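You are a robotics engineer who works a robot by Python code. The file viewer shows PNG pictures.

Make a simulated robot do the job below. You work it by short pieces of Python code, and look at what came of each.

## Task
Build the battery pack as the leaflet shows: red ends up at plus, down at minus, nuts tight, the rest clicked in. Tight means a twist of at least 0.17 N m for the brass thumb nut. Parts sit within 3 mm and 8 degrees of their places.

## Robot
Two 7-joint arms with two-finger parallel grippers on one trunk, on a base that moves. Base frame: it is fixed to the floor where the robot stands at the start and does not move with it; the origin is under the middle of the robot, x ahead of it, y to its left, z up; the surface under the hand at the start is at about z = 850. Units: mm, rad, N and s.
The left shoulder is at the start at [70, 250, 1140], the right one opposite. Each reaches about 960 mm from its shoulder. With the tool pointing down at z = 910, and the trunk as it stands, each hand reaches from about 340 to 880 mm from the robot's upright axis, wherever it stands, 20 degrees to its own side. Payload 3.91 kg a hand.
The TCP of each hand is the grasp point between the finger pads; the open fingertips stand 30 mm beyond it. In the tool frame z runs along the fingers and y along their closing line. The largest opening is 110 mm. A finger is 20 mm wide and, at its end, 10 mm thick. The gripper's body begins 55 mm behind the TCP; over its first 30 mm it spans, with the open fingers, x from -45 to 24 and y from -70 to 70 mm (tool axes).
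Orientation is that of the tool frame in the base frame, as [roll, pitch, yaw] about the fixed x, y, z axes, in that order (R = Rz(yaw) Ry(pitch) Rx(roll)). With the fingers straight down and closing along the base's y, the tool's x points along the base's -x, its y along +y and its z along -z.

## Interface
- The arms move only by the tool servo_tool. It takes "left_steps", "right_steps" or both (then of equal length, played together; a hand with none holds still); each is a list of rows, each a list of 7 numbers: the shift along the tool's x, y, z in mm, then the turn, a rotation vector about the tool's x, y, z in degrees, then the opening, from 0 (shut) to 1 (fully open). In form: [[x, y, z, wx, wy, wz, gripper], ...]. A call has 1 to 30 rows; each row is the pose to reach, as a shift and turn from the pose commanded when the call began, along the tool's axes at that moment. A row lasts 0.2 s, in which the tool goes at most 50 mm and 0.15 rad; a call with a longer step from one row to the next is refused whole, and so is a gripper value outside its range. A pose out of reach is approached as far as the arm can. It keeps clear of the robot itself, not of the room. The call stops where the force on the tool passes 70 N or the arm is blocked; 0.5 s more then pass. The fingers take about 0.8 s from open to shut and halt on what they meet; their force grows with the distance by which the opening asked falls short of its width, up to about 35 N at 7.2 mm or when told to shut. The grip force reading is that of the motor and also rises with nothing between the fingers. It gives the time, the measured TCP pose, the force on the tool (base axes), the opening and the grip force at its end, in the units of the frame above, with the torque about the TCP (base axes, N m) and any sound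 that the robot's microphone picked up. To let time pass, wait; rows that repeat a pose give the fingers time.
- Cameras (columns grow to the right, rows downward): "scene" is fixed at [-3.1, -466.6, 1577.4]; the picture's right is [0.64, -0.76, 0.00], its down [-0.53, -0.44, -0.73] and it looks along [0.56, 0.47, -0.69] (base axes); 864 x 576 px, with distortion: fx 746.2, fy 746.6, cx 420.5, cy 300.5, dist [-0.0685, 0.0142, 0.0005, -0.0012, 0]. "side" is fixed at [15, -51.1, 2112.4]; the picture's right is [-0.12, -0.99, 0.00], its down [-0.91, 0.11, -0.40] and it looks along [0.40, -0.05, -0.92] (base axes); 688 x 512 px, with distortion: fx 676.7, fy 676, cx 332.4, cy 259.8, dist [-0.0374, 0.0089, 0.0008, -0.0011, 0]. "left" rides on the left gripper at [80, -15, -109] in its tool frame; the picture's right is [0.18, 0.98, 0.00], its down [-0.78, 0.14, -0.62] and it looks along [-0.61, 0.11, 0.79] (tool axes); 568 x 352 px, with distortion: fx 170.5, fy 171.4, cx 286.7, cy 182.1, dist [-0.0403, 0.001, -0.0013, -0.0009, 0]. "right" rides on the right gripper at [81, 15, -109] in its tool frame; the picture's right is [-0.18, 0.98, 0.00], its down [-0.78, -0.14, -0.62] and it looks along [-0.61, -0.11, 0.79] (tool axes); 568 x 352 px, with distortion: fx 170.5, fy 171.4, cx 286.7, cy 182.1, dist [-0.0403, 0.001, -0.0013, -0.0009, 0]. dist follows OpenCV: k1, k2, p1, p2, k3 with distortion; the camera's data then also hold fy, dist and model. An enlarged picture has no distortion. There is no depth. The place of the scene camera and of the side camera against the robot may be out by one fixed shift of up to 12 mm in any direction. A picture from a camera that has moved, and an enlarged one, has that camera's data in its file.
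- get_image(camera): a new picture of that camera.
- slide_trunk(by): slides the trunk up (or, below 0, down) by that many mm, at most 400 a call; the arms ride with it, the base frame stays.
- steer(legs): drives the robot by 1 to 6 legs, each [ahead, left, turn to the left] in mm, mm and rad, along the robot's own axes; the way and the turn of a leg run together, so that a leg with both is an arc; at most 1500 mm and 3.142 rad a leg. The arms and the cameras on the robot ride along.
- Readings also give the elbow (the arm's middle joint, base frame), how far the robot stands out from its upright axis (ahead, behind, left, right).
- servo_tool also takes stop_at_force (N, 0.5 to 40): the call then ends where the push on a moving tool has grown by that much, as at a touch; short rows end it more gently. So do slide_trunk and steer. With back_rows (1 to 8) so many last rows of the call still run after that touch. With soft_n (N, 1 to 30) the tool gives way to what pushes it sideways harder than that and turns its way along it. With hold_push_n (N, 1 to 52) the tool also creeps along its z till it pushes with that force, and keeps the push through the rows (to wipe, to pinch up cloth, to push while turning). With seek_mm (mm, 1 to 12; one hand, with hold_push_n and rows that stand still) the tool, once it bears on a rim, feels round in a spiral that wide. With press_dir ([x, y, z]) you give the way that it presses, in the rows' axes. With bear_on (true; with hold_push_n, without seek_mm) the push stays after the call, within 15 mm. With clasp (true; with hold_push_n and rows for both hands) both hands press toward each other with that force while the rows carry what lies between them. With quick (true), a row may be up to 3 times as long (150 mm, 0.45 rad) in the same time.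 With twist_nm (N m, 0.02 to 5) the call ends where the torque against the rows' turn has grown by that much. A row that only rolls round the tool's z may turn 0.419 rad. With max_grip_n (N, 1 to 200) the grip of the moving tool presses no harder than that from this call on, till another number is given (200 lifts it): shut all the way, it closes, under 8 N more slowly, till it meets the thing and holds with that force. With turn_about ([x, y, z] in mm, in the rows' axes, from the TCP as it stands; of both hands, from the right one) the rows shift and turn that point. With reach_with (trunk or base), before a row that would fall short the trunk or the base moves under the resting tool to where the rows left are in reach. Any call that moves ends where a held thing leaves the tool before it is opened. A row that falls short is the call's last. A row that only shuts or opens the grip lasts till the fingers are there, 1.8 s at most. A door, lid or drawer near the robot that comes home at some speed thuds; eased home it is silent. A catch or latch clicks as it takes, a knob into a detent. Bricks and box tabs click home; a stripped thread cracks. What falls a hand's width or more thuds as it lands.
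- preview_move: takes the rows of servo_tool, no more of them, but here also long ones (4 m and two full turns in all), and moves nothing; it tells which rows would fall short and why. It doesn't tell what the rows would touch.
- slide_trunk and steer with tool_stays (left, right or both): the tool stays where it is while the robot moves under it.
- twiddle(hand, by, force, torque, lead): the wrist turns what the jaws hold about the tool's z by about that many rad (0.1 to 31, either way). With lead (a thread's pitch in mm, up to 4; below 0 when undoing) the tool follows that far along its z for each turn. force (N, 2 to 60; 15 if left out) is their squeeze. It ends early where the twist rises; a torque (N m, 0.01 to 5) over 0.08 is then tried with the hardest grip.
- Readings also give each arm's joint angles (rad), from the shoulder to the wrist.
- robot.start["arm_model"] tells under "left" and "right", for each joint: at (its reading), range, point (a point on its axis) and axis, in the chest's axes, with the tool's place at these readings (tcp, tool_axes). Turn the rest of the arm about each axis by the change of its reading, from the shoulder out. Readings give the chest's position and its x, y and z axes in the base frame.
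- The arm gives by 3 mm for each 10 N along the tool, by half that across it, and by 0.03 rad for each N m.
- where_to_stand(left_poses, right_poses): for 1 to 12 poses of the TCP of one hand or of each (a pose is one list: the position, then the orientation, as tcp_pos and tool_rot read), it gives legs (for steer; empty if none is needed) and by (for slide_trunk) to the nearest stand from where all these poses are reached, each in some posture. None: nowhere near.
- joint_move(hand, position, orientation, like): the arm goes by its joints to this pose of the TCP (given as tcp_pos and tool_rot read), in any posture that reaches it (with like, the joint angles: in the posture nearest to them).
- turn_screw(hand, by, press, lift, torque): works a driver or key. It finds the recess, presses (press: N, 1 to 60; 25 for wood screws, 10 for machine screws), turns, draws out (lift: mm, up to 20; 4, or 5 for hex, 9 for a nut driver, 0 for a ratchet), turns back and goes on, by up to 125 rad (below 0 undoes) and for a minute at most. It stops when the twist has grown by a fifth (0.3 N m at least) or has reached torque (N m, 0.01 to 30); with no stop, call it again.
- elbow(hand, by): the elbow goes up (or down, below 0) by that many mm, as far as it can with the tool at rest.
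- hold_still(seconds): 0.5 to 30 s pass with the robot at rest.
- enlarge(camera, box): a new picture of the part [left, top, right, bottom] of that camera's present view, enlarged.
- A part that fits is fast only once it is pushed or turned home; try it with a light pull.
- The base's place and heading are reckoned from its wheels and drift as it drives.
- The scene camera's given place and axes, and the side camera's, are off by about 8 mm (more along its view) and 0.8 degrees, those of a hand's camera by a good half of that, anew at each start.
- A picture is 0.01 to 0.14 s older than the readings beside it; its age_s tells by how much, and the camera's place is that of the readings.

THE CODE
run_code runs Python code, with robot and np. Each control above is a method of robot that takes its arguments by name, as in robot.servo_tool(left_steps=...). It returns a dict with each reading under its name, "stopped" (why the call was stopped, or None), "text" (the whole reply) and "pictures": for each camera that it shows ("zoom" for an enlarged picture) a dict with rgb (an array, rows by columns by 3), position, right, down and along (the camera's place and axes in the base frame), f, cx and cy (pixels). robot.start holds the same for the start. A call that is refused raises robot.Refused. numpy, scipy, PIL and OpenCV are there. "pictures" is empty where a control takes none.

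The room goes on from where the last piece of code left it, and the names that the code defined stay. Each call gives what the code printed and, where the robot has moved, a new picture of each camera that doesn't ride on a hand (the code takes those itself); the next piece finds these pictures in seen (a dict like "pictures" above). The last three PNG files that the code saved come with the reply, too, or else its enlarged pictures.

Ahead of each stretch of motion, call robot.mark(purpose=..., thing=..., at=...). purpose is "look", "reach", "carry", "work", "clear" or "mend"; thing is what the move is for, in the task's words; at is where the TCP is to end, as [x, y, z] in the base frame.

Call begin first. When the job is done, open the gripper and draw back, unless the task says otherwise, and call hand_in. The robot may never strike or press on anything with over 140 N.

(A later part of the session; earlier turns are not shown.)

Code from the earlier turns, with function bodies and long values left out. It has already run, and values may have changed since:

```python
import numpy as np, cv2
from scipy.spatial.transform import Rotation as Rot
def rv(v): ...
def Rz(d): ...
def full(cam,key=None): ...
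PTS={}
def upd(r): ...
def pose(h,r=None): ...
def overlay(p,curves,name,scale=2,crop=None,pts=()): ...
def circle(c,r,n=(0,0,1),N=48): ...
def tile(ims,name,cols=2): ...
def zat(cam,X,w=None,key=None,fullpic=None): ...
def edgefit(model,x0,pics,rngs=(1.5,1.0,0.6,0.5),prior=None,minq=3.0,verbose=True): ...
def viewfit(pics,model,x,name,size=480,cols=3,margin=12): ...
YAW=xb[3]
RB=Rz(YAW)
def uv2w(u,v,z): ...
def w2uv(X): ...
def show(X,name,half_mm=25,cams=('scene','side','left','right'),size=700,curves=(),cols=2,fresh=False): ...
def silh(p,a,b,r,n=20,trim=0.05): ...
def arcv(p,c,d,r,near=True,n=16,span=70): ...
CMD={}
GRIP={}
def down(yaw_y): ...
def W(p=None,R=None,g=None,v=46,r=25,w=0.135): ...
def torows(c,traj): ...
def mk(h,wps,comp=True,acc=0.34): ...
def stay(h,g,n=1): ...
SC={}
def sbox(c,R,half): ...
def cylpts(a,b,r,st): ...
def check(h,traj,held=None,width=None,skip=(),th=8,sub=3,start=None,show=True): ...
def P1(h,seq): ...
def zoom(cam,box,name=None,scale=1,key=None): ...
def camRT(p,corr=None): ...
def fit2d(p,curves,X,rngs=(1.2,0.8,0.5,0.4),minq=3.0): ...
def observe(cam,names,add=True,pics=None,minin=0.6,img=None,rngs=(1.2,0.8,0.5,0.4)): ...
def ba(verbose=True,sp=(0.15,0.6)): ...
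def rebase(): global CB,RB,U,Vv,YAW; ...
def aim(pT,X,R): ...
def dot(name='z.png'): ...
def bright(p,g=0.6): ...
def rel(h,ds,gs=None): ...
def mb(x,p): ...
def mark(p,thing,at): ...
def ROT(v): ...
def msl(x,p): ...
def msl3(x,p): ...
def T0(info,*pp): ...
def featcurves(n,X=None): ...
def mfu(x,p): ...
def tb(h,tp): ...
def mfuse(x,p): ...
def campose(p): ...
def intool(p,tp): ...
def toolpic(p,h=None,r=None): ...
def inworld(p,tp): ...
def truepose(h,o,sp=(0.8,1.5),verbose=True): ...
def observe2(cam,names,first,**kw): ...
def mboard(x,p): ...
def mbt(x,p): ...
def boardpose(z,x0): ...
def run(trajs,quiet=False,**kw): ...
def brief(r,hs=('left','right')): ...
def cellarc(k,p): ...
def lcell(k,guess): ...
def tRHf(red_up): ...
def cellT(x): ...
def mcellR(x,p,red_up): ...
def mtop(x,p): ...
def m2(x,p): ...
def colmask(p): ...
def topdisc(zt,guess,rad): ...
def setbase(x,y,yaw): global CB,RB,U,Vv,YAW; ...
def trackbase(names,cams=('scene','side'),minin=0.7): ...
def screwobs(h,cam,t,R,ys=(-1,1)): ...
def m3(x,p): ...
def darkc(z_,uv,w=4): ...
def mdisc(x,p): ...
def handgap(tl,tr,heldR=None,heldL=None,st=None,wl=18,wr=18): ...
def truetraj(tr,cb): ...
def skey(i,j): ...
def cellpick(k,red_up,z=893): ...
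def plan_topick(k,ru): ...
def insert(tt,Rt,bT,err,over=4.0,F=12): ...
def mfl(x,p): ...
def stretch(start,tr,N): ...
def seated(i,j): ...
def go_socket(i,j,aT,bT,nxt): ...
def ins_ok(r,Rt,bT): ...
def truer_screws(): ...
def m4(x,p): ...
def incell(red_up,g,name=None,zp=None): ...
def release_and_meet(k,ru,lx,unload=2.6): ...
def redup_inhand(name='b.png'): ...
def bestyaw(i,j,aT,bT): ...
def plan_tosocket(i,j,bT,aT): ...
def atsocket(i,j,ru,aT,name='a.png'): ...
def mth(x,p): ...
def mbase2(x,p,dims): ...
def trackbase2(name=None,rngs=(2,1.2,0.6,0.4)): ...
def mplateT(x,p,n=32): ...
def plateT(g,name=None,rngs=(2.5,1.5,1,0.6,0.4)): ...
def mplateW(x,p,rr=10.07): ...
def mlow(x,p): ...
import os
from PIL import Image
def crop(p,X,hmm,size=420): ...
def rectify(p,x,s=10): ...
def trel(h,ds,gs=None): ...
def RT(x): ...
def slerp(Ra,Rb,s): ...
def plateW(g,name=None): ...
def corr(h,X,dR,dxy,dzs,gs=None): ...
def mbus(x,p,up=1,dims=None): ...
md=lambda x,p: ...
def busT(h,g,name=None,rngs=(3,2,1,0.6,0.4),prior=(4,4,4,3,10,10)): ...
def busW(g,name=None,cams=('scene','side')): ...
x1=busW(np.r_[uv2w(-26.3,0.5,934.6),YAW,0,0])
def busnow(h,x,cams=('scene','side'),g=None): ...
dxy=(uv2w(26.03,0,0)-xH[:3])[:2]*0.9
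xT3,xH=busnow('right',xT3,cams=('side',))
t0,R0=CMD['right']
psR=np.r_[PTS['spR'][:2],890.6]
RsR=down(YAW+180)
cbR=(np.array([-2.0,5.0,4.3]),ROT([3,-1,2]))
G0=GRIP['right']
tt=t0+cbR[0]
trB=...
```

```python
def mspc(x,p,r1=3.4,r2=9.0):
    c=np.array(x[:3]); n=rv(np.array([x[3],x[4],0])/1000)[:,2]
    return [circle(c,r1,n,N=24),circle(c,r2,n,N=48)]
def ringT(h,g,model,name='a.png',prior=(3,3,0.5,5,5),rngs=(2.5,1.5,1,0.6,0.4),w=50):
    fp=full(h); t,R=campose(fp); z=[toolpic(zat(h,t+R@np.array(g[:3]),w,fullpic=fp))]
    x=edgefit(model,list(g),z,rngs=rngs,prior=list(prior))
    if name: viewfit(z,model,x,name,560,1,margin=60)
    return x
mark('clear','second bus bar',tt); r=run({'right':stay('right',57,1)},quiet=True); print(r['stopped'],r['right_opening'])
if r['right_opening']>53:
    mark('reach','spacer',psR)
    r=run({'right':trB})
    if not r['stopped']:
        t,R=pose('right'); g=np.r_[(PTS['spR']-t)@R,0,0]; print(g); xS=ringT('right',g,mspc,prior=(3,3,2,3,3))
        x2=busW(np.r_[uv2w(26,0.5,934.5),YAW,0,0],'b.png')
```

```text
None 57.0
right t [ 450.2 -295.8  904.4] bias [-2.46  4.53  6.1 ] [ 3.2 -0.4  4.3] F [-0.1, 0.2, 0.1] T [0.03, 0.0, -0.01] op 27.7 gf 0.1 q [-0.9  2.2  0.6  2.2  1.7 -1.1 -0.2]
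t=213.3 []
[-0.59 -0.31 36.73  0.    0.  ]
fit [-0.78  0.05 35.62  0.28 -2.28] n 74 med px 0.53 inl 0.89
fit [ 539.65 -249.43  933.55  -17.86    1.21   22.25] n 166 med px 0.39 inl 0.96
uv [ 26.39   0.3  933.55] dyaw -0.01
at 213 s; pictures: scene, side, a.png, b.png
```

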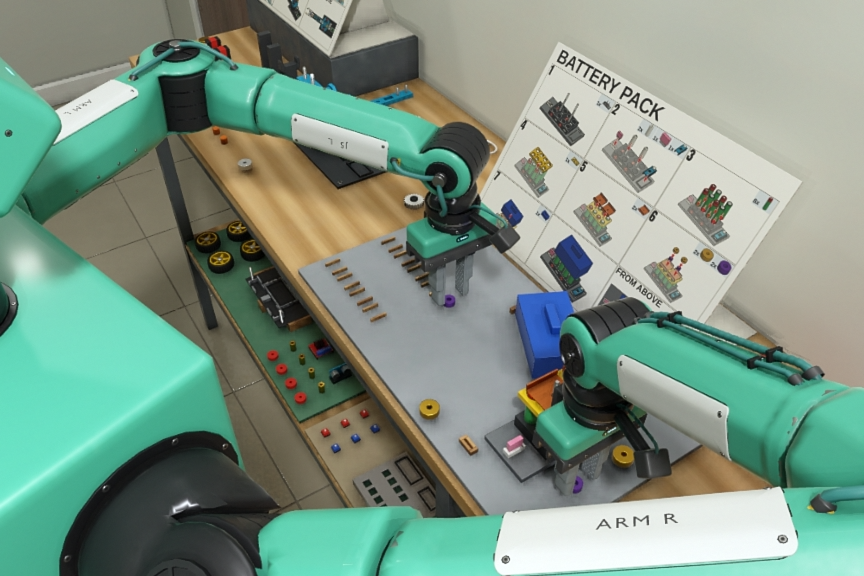

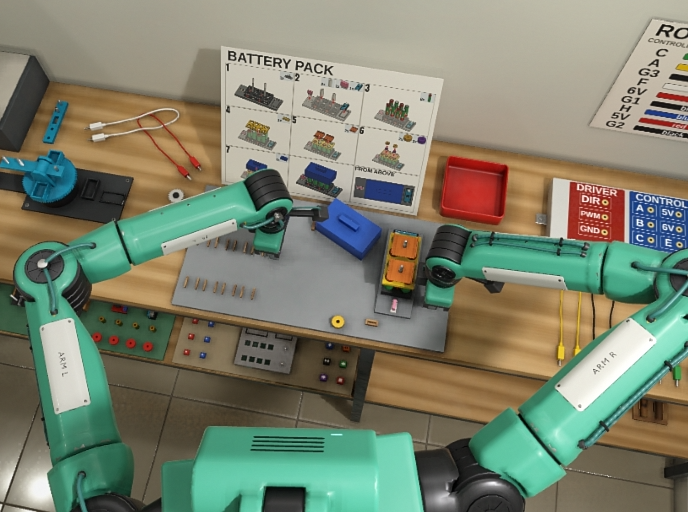

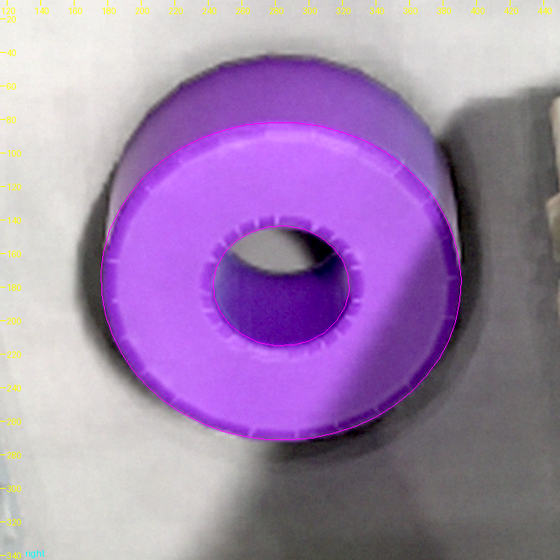

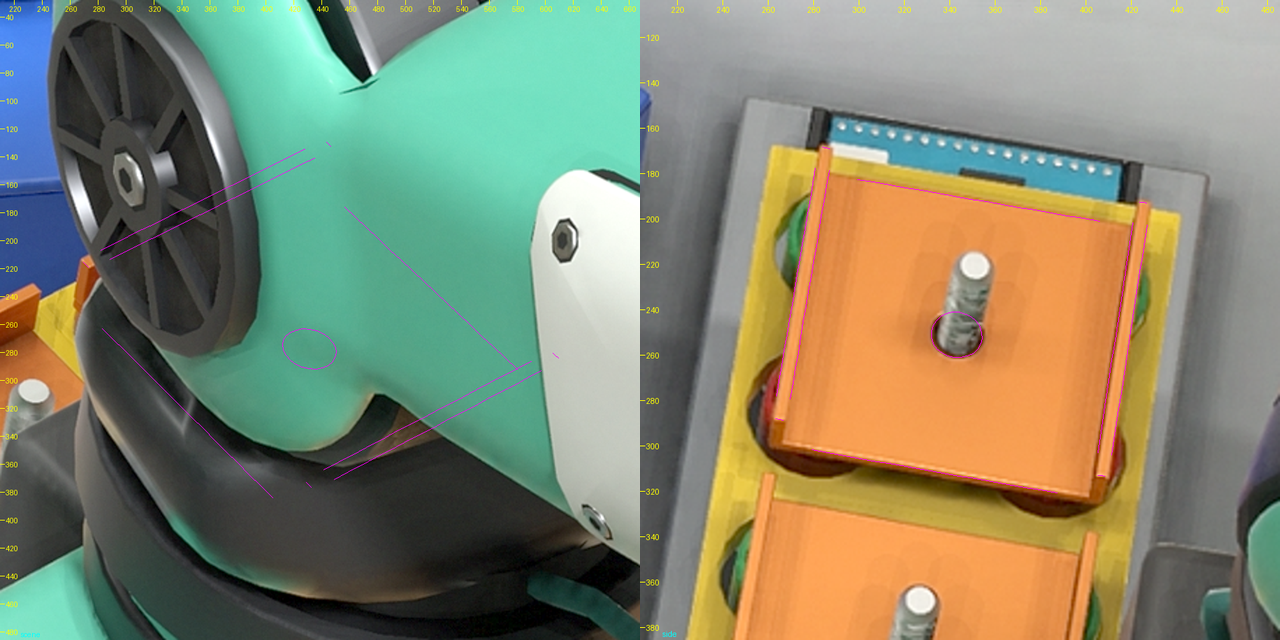

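```python
r=run({'right':trel('right',[[-0.3,0,5],[-0.5,0,10],[-0.5,0,12.8],[-0.5,0,12.8],[-0.5,0,12.8]],[28,28,28,0,0])},max_grip_n=15)
if not r['stopped']:
    xS=ringT('right',[0,0,22.8,0,0],mspc,prior=(3,3,2,3,3))
```

```text
right t [ 450.5 -295.6  891.4] bias [-2.3   4.29  5.9 ] [5.7 0.9 2.3] F [-0.7, -0.1, -0.1] T [-0.01, -0.02, -0.02] op 16.4 gf 13.7 q [-0.9  2.2  0.6  2.2  1.7 -1.  -0.2]
t=215.7 []
fit [ 0.47  0.17 23.66  0.88 -1.65] n 66 med px 0.54 inl 0.8
at 216 s; pictures: scene, side, a.png
```

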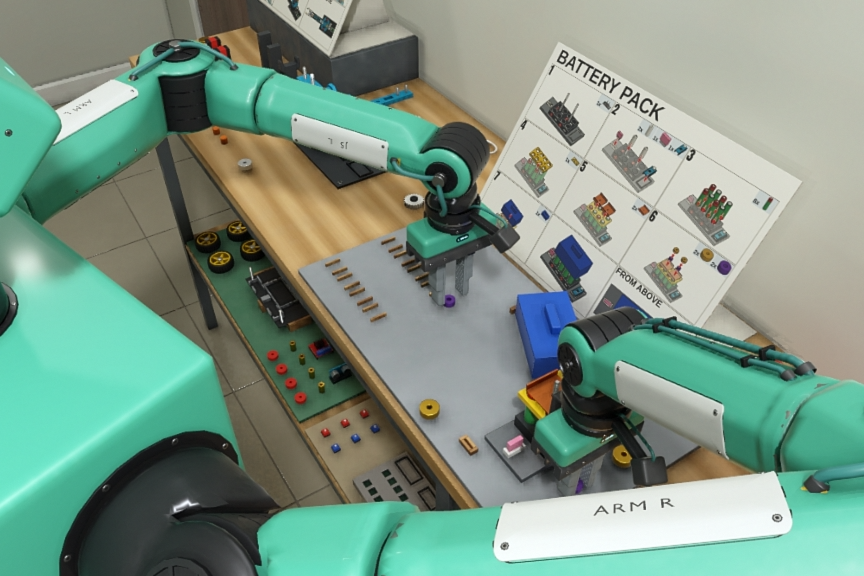

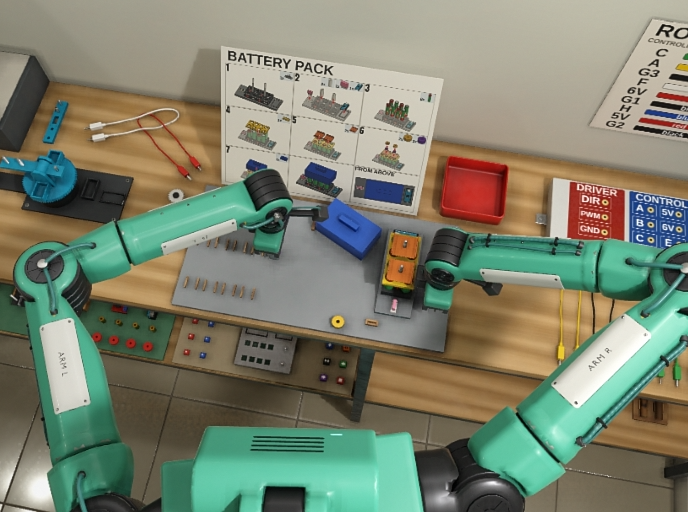

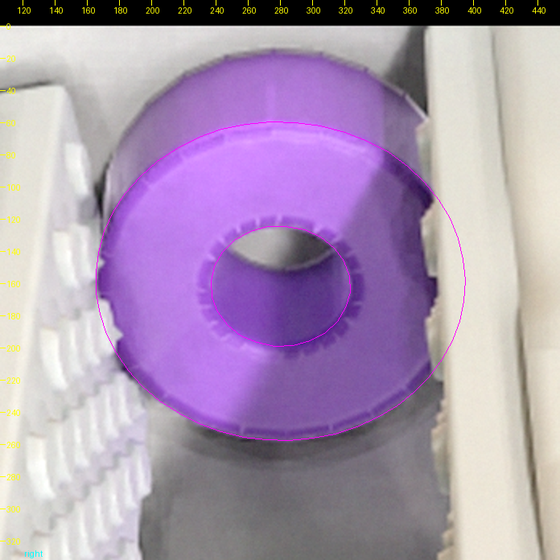

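```python
SC.pop('spR',None); t0,R0=CMD['right']
Rh=down(YAW+180); ph=aim(xS[:3],uv2w(26.03,0,970),Rh)
cbR=(np.array([-2.0,4.6,5.8]),ROT([4,0,2])); tt=t0+cbR[0]
held=cylpts([0,0,0],[0,0,8],9,3)+xS[:3]
pre=rel('right',[[0,0,2],[0,0,8]]); C0=CMD['right']; CMD['right']=(pre[-1][0],pre[-1][1])
trB=pre+mk('right',[W(np.r_[tt[:2]*0.9+ph[:2]*0.1,1003],Rh,None,v=32,r=28),W(ph+[0,0,10],Rh,None,v=30,r=9),W(ph,Rh,None,v=10)],comp=cbR); CMD['right']=C0
print(len(trB)); check('right',truetraj(trB,cbR),held=held,width=17)
print(handgap([(CMD['left'][0],CMD['left'][1],28)]*len(trB),trB))
```

```text
11
clear right 11 rows: [((-3.6, 0), ('held', 'mat')), ((-1.9, 0), ('fing', 'mat')), ((4.0, 0), ('body', 'busL')), ((4.1, 0), ('body', 'busR')), ((4.1, 10), ('held', 'stud2')), ((4.8, 0), ('held', 'table')), ((6.5, 0), ('fing', 'table')), ((8.0, 10), ('fing', 'stud2'))]
hand gap [150, 150, 150, 150, 150, 150, 150, 146, 126, 108, 100, 98]
98.33539133631176
at 216 s; pictures: none, as the robot has not moved
```

```python
mark('carry','spacer',ph-[0,0,27.6])
r=run({'right':trB})
if not r['stopped']:
    xS2=ringT('right',xS,mspc,prior=(3,3,2,3,3))
    fp=full('right'); t,R=campose(fp); z=zat('right',uv2w(8,0,945),130,fullpic=fp)
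    Image.fromarray(bright(z)['rgb']).resize((1136,702),Image.LANCZOS).save('b.png')
    i=show(uv2w(26,0,960),'c.png',half_mm=35,cams=('scene','side'),fresh=True,size=560)
```

```text
right t [ 537.9 -249.   994.4] bias [-3.62  4.81  6.54] [4.8 2.5 2.3] F [-1.4, 0.1, 0.2] T [0.01, 0.0, -0.02] op 16.4 gf 13.2 q [-0.9  2.4  0.8  2.   2.  -1.2 -0.3]
t=218.2 []
fit [ 0.4   0.14 23.85  1.99 -1.99] n 66 med px 0.73 inl 0.74
at 218 s; pictures: scene, side, a.png, b.png, c.png
```

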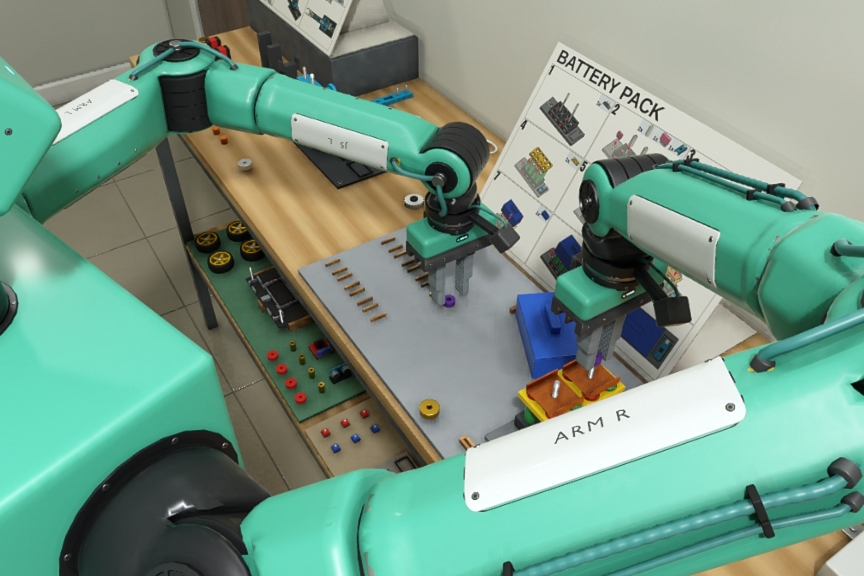

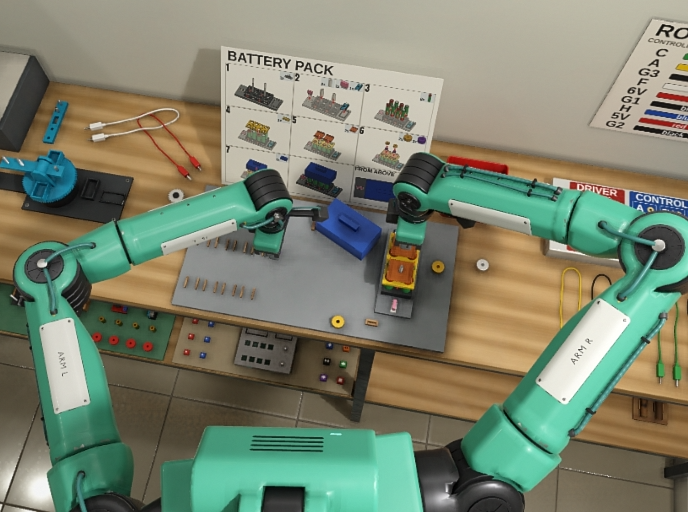

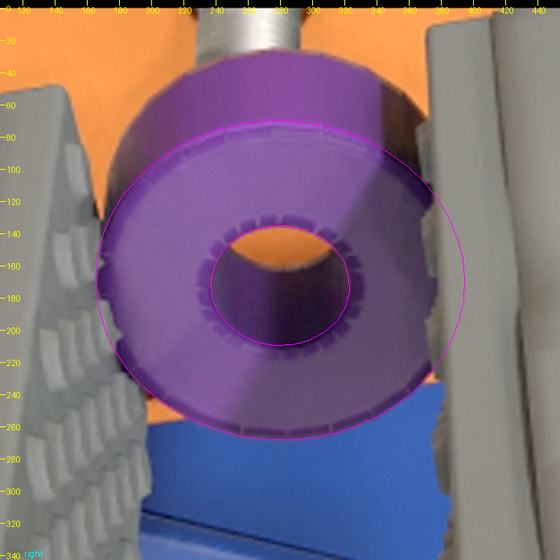

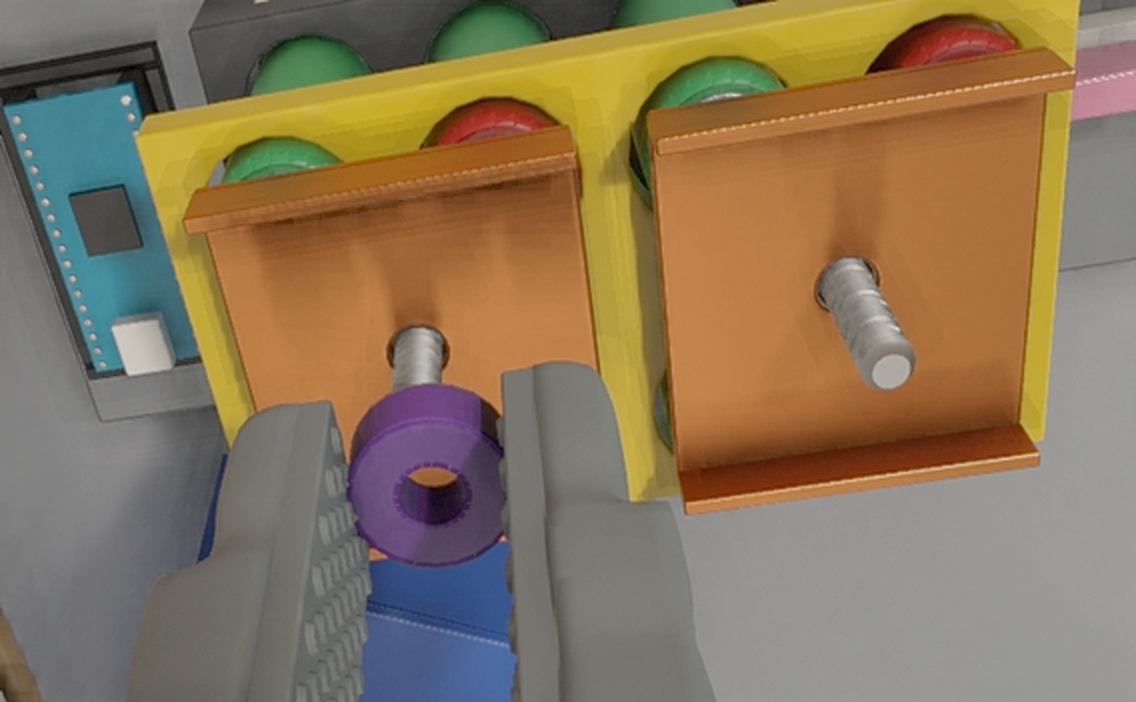

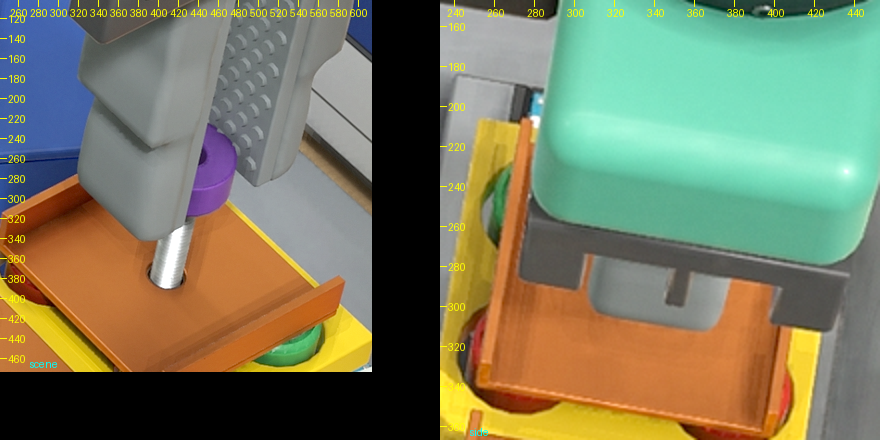

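```python
BARS=[np.r_[w2uv(x1[:3])[:2],x1[3]-YAW],np.array([26.2,0.3,0.0])]
def packfit(h,name='b.png',studs=(0,1),tips=(0,),extra=None,ztop=(957,957),zbot=(936,936),rngs=(2.5,1.8,1.2,0.7,0.4,0.3)):
    fp=full(h); tc,Rc=campose(fp); tr,Rr=pose(h); t=(tc+tr)/2; R=slerp(Rc,Rr,0.5)
    zs=[toolpic(zat(h,uv2w(u,0,940),95,fullpic=fp)) for u in(-26,26)]
    def tp(x): return t+x[:3],rv(np.array(x[3:6])/1000)@R
    def m(x,p):
        tt,Rt=tp(np.array(x)); f=lambda P:(np.asarray(P)-tt)@Rt; cv=[]
        for k in(0,1):
            b=BARS[k]+x[6+3*k:9+3*k]; cv+=[f(c) for c in mbus(np.r_[uv2w(b[0],b[1],934.45),YAW+b[2],0,0],p)[1:]]
            u=(-26.03,26.03)[k]
            if k in studs: cv+=silh(p,f(uv2w(u,0,zbot[k])),f(uv2w(u,0,ztop[k])),3.0,n=14)
            if k in tips: cv.append(f(circle(uv2w(u,0,957.8),2.0,N=24)))
        if extra: cv+=[f(c) for c in extra]
        return cv
    x=edgefit(m,[0]*12,zs,rngs=rngs,prior=[1.5,1.5,1.0,2.5,2.5,2.5,0.4,0.4,1,0.4,0.4,1])
    if name: viewfit(zs,m,x,name,640,2,margin=0)
    tt,Rt=tp(np.array(x)); print('true',tt,'-read',tt-tr,'-cmd',tt-CMD[h][0],np.round(Rot.from_matrix(Rt@CMD[h][1].T).as_rotvec()*1000,1))
    return tt,Rt
tp=packfit('right',ztop=(955,946)); X=tp[0]+tp[1]@xS2[:3]; print(w2uv(X))
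```

```text
fit [  0.3    1.58   1.7  -21.17   1.65  55.63  -0.12  -0.63   2.91   0.24   2.42   3.49] n 321 med px 0.31 inl 0.98
true [ 537.95 -246.91  996.28] -read [0.05 2.09 1.88] -cmd [-3.57  6.9   8.42] [-16.5   3.1  58.7]
[ 23.98   1.29 972.44]
at 218 s; pictures: b.png
```

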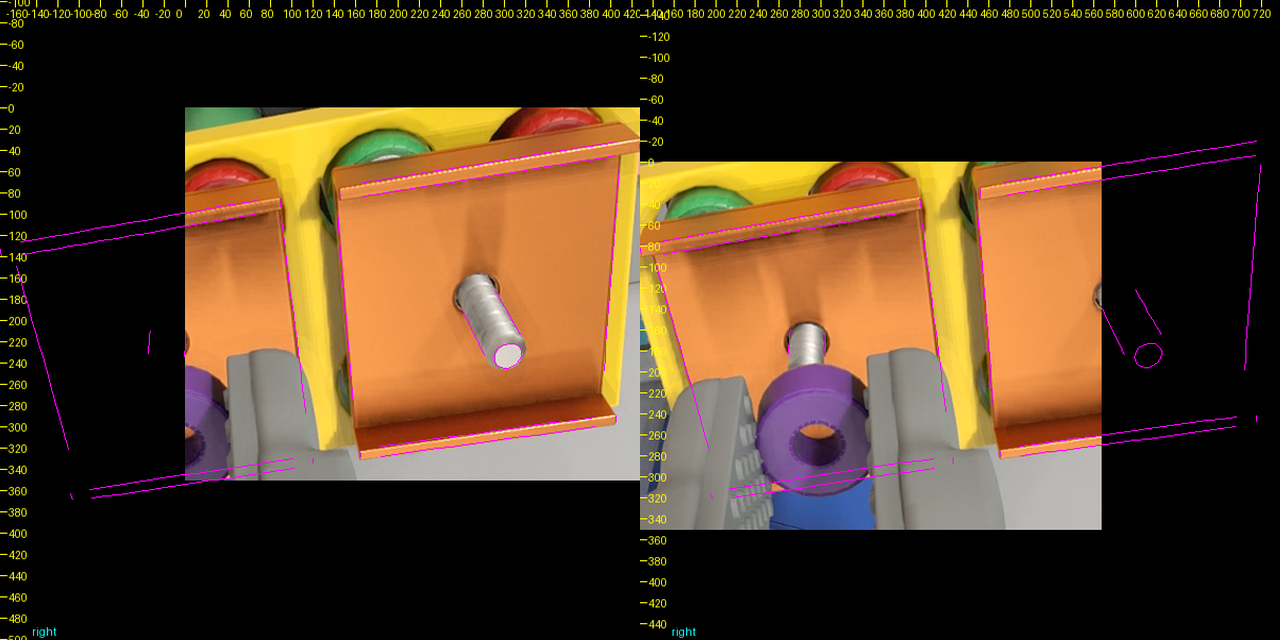

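```python
def packfit(h,name='b.png',studs=(0,1),tips=(0,),ztop=(957,957),zbot=(936,936),rngs=(2.5,1.8,1.2,0.7,0.4,0.3),pr=(1.5,1.5,0.3,0.3,0.3,0.3,0.05,0.05,0.3),x0=None,bars=(0,1),extra=None):
    fp=full(h); tc,Rc=campose(fp); tr,Rr=pose(h); t=(tc+tr)/2; R=slerp(Rc,Rr,0.5)
    zs=[toolpic(zat(h,uv2w(u,0,940),95,fullpic=fp)) for u in(-26,26)]
    def tp(x): return t+x[:3],rv(np.array(x[3:6])/1000)@R
    def m(x,p):
        tt,Rt=tp(np.array(x)); f=lambda P:(np.asarray(P)-tt)@Rt; cv=[]
        for k in(0,1):
            b=BARS[k]+x[6+3*k:9+3*k]
            if k in bars: cv+=[f(c) for c in mbus(np.r_[uv2w(b[0],b[1],934.45),YAW+b[2],0,0],p)[1:]]
            u=(-26.03,26.03)[k]
            if k in studs: cv+=silh(p,f(uv2w(u,0,zbot[k])),f(uv2w(u,0,ztop[k])),3.0,n=14)
            if k in tips: cv.append(f(circle(uv2w(u,0,957.8),2.0,N=24)))
        if extra: cv+=[f(c) for c in extra]
        return cv
    x=edgefit(m,[0]*12 if x0 is None else x0,zs,rngs=rngs,prior=list(pr)+list(pr[6:]))
    if name:
        ims=[]
        for z in zs:
            overlay(bright(z),m(x,z),'z.png',scale=2); ims.append(Image.open('z.png').copy())
        os.remove('z.png'); tile(ims,name,1)
    tt,Rt=tp(np.array(x)); print('true',tt,'-read',tt-tr,'-cmd',tt-CMD[h][0],np.round(Rot.from_matrix(Rt@CMD[h][1].T).as_rotvec()*1000,1))
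    return tt,Rt
tp=packfit('right',ztop=(955,946)); X=tp[0]+tp[1]@xS2[:3]; print(w2uv(X))
```

```text
fit [-0.7  -1.03  0.05 -0.1  -0.08  0.05 -0.46 -0.12 -0.17 -0.09 -0.14  0.17] n 303 med px 0.33 inl 0.95
true [ 536.95 -249.52  994.63] -read [-0.95 -0.52  0.23] -cmd [-4.57  4.29  6.78] [4.6 1.2 3.2]
[ 23.67  -1.01 970.79]
at 218 s; pictures: b.png
```

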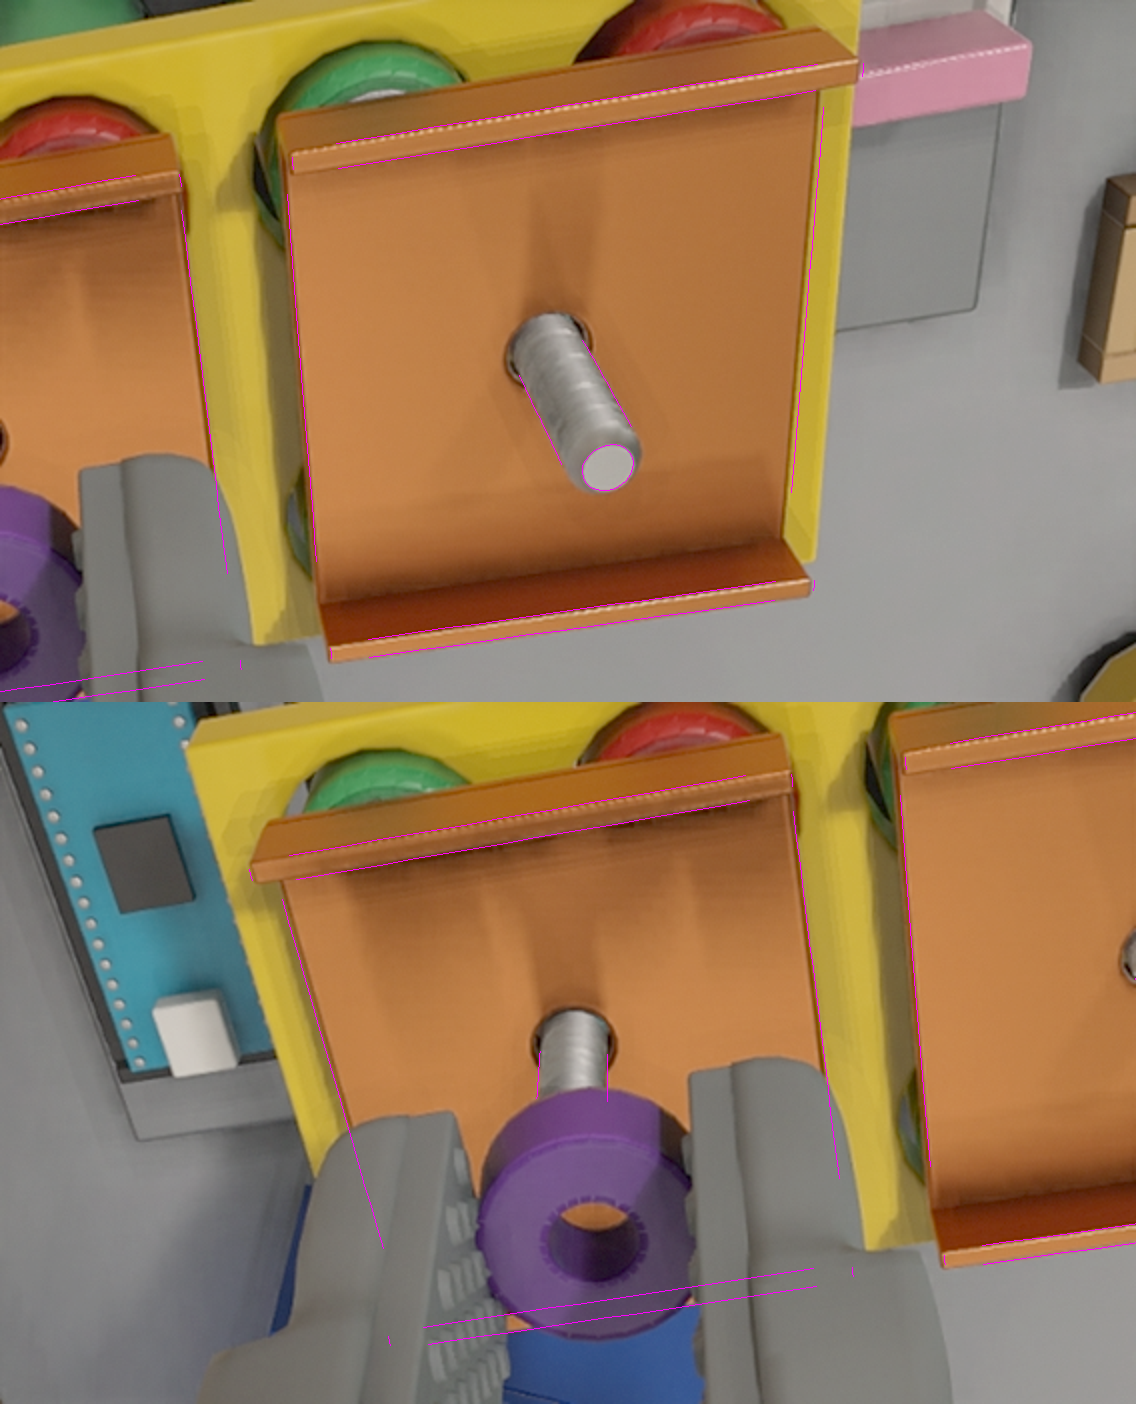

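```python
def mspW(x,p,r=9.0,hh=8.0,r1=3.4):
    c=np.array(x[:3]); dn=np.array([0,0,-hh])
    return [circle(c,r,N=48),circle(c,r1,N=24)]+silh(p,c+[0,0,-0.6],c+dn+[0,0,0.6],r,n=10)+[arcv(p,c+dn,np.array([0,0,1.]),r,near=True,n=20,span=80)]
zs=[zat('scene',X)]
overlay(bright(zs[0]),mspW(X,zs[0])+silh(zs[0],uv2w(26.03,0,936),uv2w(26.03,0,957),3),'a.png',scale=4,crop=(340,200,540,400))
```

```text
at 218 s; pictures: a.png
```

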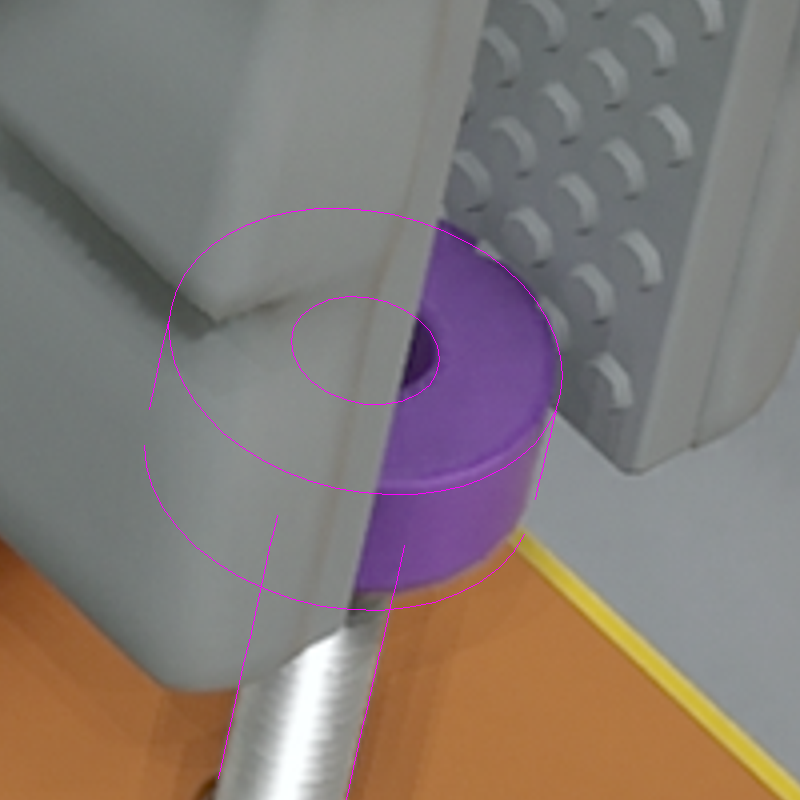

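```python
X=X+RB@[0,0.15,0.2]
dxy=(uv2w(26.03,0,0)-X)[:2]*0.9
r=run({'right':corr('right',X,Rz(0),dxy,[-1.5,-3.2])},stop_at_force=2.5)
tp=packfit('right',ztop=(955,944),name=None); X=tp[0]+tp[1]@xS2[:3]; print(w2uv(X))
zs=[zat('scene',X)]
overlay(bright(zs[0]),mspW(X,zs[0])+silh(zs[0],uv2w(26.03,0,936),uv2w(26.03,0,957),3),'a.png',scale=3,crop=(340,200,540,400))
```

```text
right t [ 540.4 -248.3  991. ] bias [-3.37  5.43  6.34] [ 6.1 -0.   2.3] F [-0.7, 0.9, -0.2] T [-0.03, -0.02, 0.03] op 16.4 gf 12.8 q [-0.9  2.4  0.8  1.9  2.  -1.2 -0.3]
t=219.0 []
fit [ 0.43 -1.25 -0.67 -0.11 -0.05  0.    0.01 -0.12 -0.17 -0.12 -0.17 -0.08] n 340 med px 0.31 inl 0.95
true [ 539.75 -249.31  990.8 ] -read [-0.65 -1.01 -0.2 ] -cmd [-4.02  4.42  6.15] [ 5.9 -0.   3.4]
[ 26.3    0.09 966.96]
at 219 s; pictures: scene, side, a.png
```

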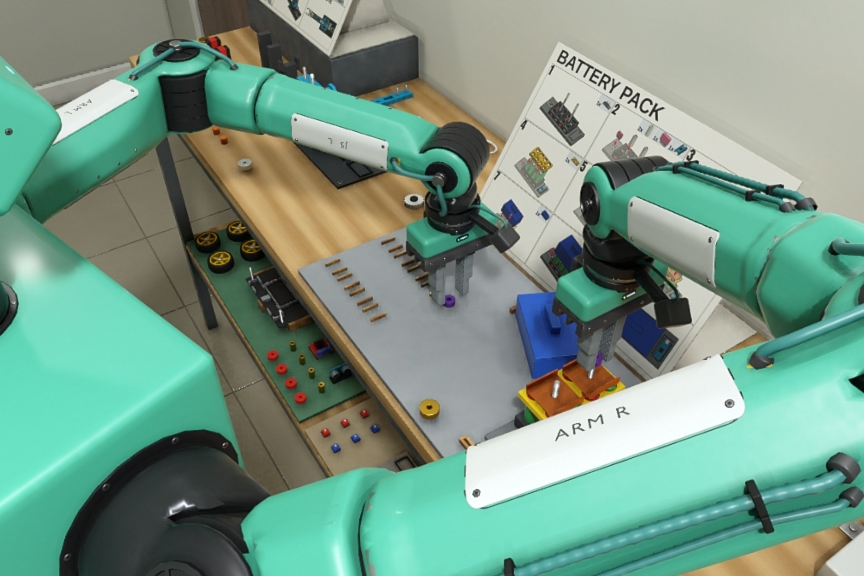

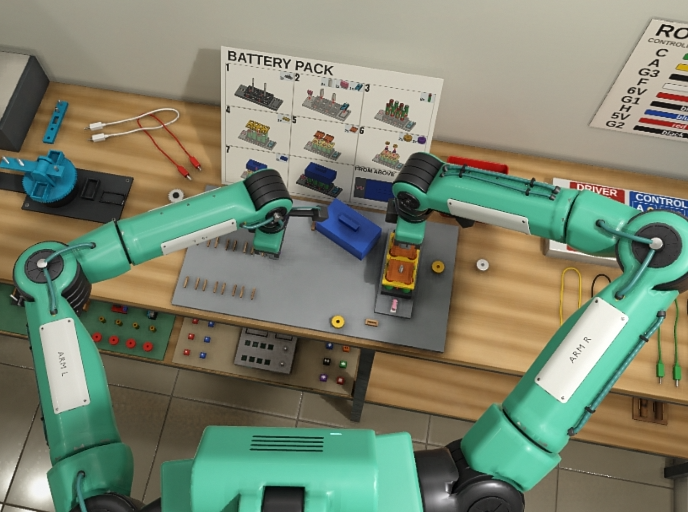

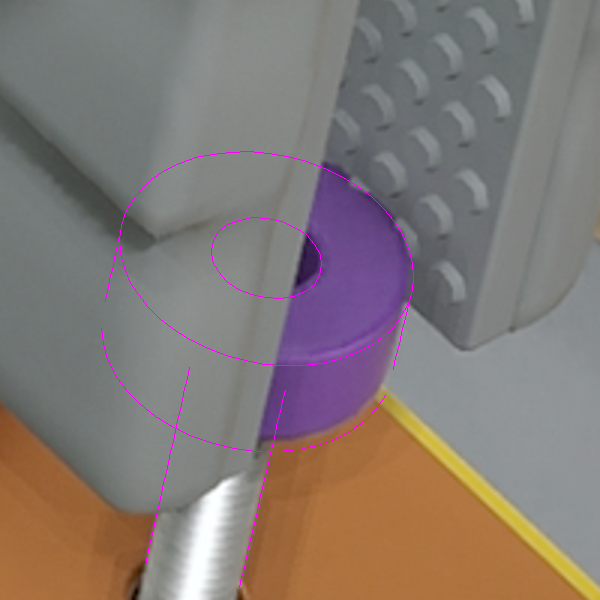

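```python
dxy=(uv2w(26.03,0,0)-X)[:2]
r=run({'right':corr('right',X,Rz(0),dxy,[-1.5,-4,-9,-14,-19,-22,-24,-25.5])},stop_at_force=3.5)
xS3=ringT('right',xS2,mspc,prior=(3,3,0.3,3,3),name=None)
tp=packfit('right',studs=(0,),ztop=(955,944)); X=tp[0]+tp[1]@xS3[:3]; print(w2uv(X))
```

```text
right t [ 539.8 -248.9  968.1] bias [-3.69  4.83  6.07] [4.8 2.5 2.3] F [-2.2, 0.8, -0.9] T [-0.01, 0.06, -0.01] op 16.4 gf 13.6 q [-0.9  2.4  0.7  2.   1.9 -1.1 -0.3]
t=221.4 ["stopped in row 8 (right hand): the force on the tool changed by as much as was asked; the commanded pose now lies on the row's line, as far along as the tool got"]
fit [ 0.15  0.11 24.26  2.76 -1.53] n 56 med px 0.83 inl 0.64
fit [  0.83  -1.94  -0.05 -10.94   8.4    0.01  -0.31  -2.38  -0.26   0.21  -2.48   0.11] n 209 med px 0.22 inl 0.96
true [ 540.31 -250.12  967.9 ] -read [ 0.51 -1.22 -0.2 ] -cmd [-3.18  3.61  5.88] [-5.9 10.8  3.8]
[ 26.94  -0.61 943.65]
at 221 s; pictures: scene, side, b.png
```

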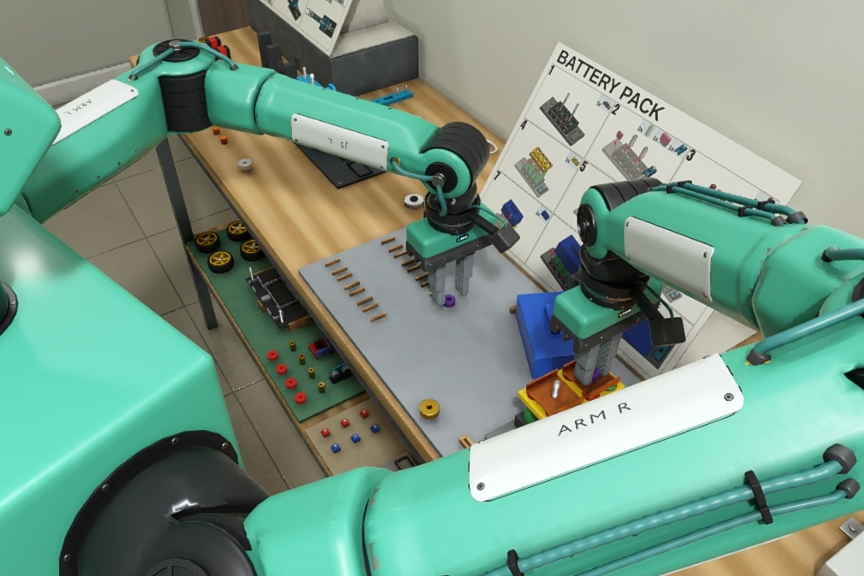

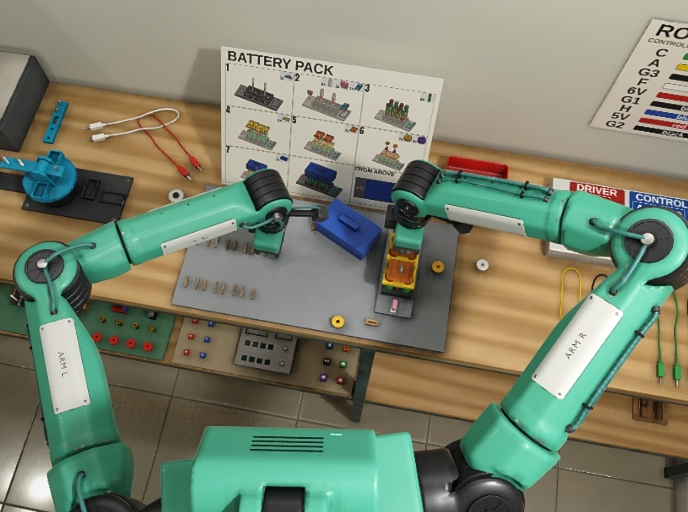

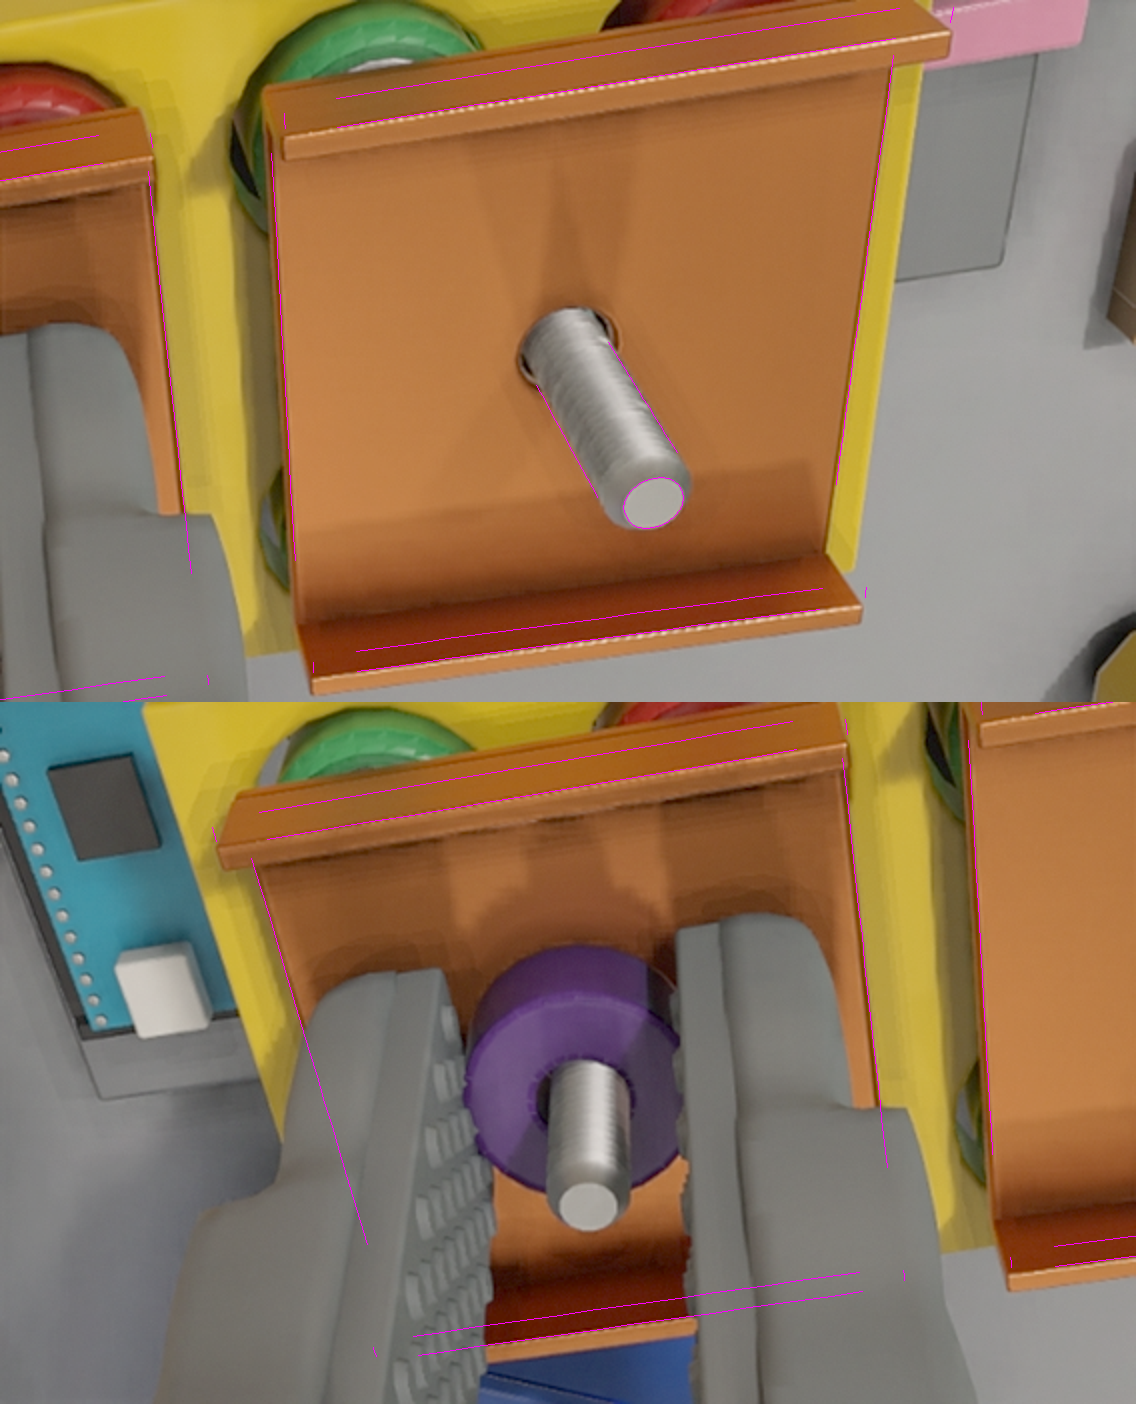

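```python
i=show(PTS['nutL']-[0,0,5],'a.png',half_mm=22,cams=('scene','side'),fresh=True,size=700)
i=show(PTS['nutR']-[0,0,5],'b.png',half_mm=22,cams=('side',),fresh=True,size=700,cols=1)
fs=sorted([f for f in os.listdir('pics') if f.endswith('.png')],key=lambda s:int(s.split('_')[0]))
a=Image.open('pics/833_zoom.png').convert('RGB').crop((150,20,400,270)).resize((750,750),Image.LANCZOS)
b=Image.open('pics/742_zoom.png').convert('RGB').crop((630,360,780,510)).resize((750,750),Image.LANCZOS)
tile([Image.fromarray((255*(np.asarray(q)/255.)**0.55).astype(np.uint8)) for q in(a,b)],'c.png',2)
```

```text
at 221 s; pictures: a.png, b.png, c.png
```

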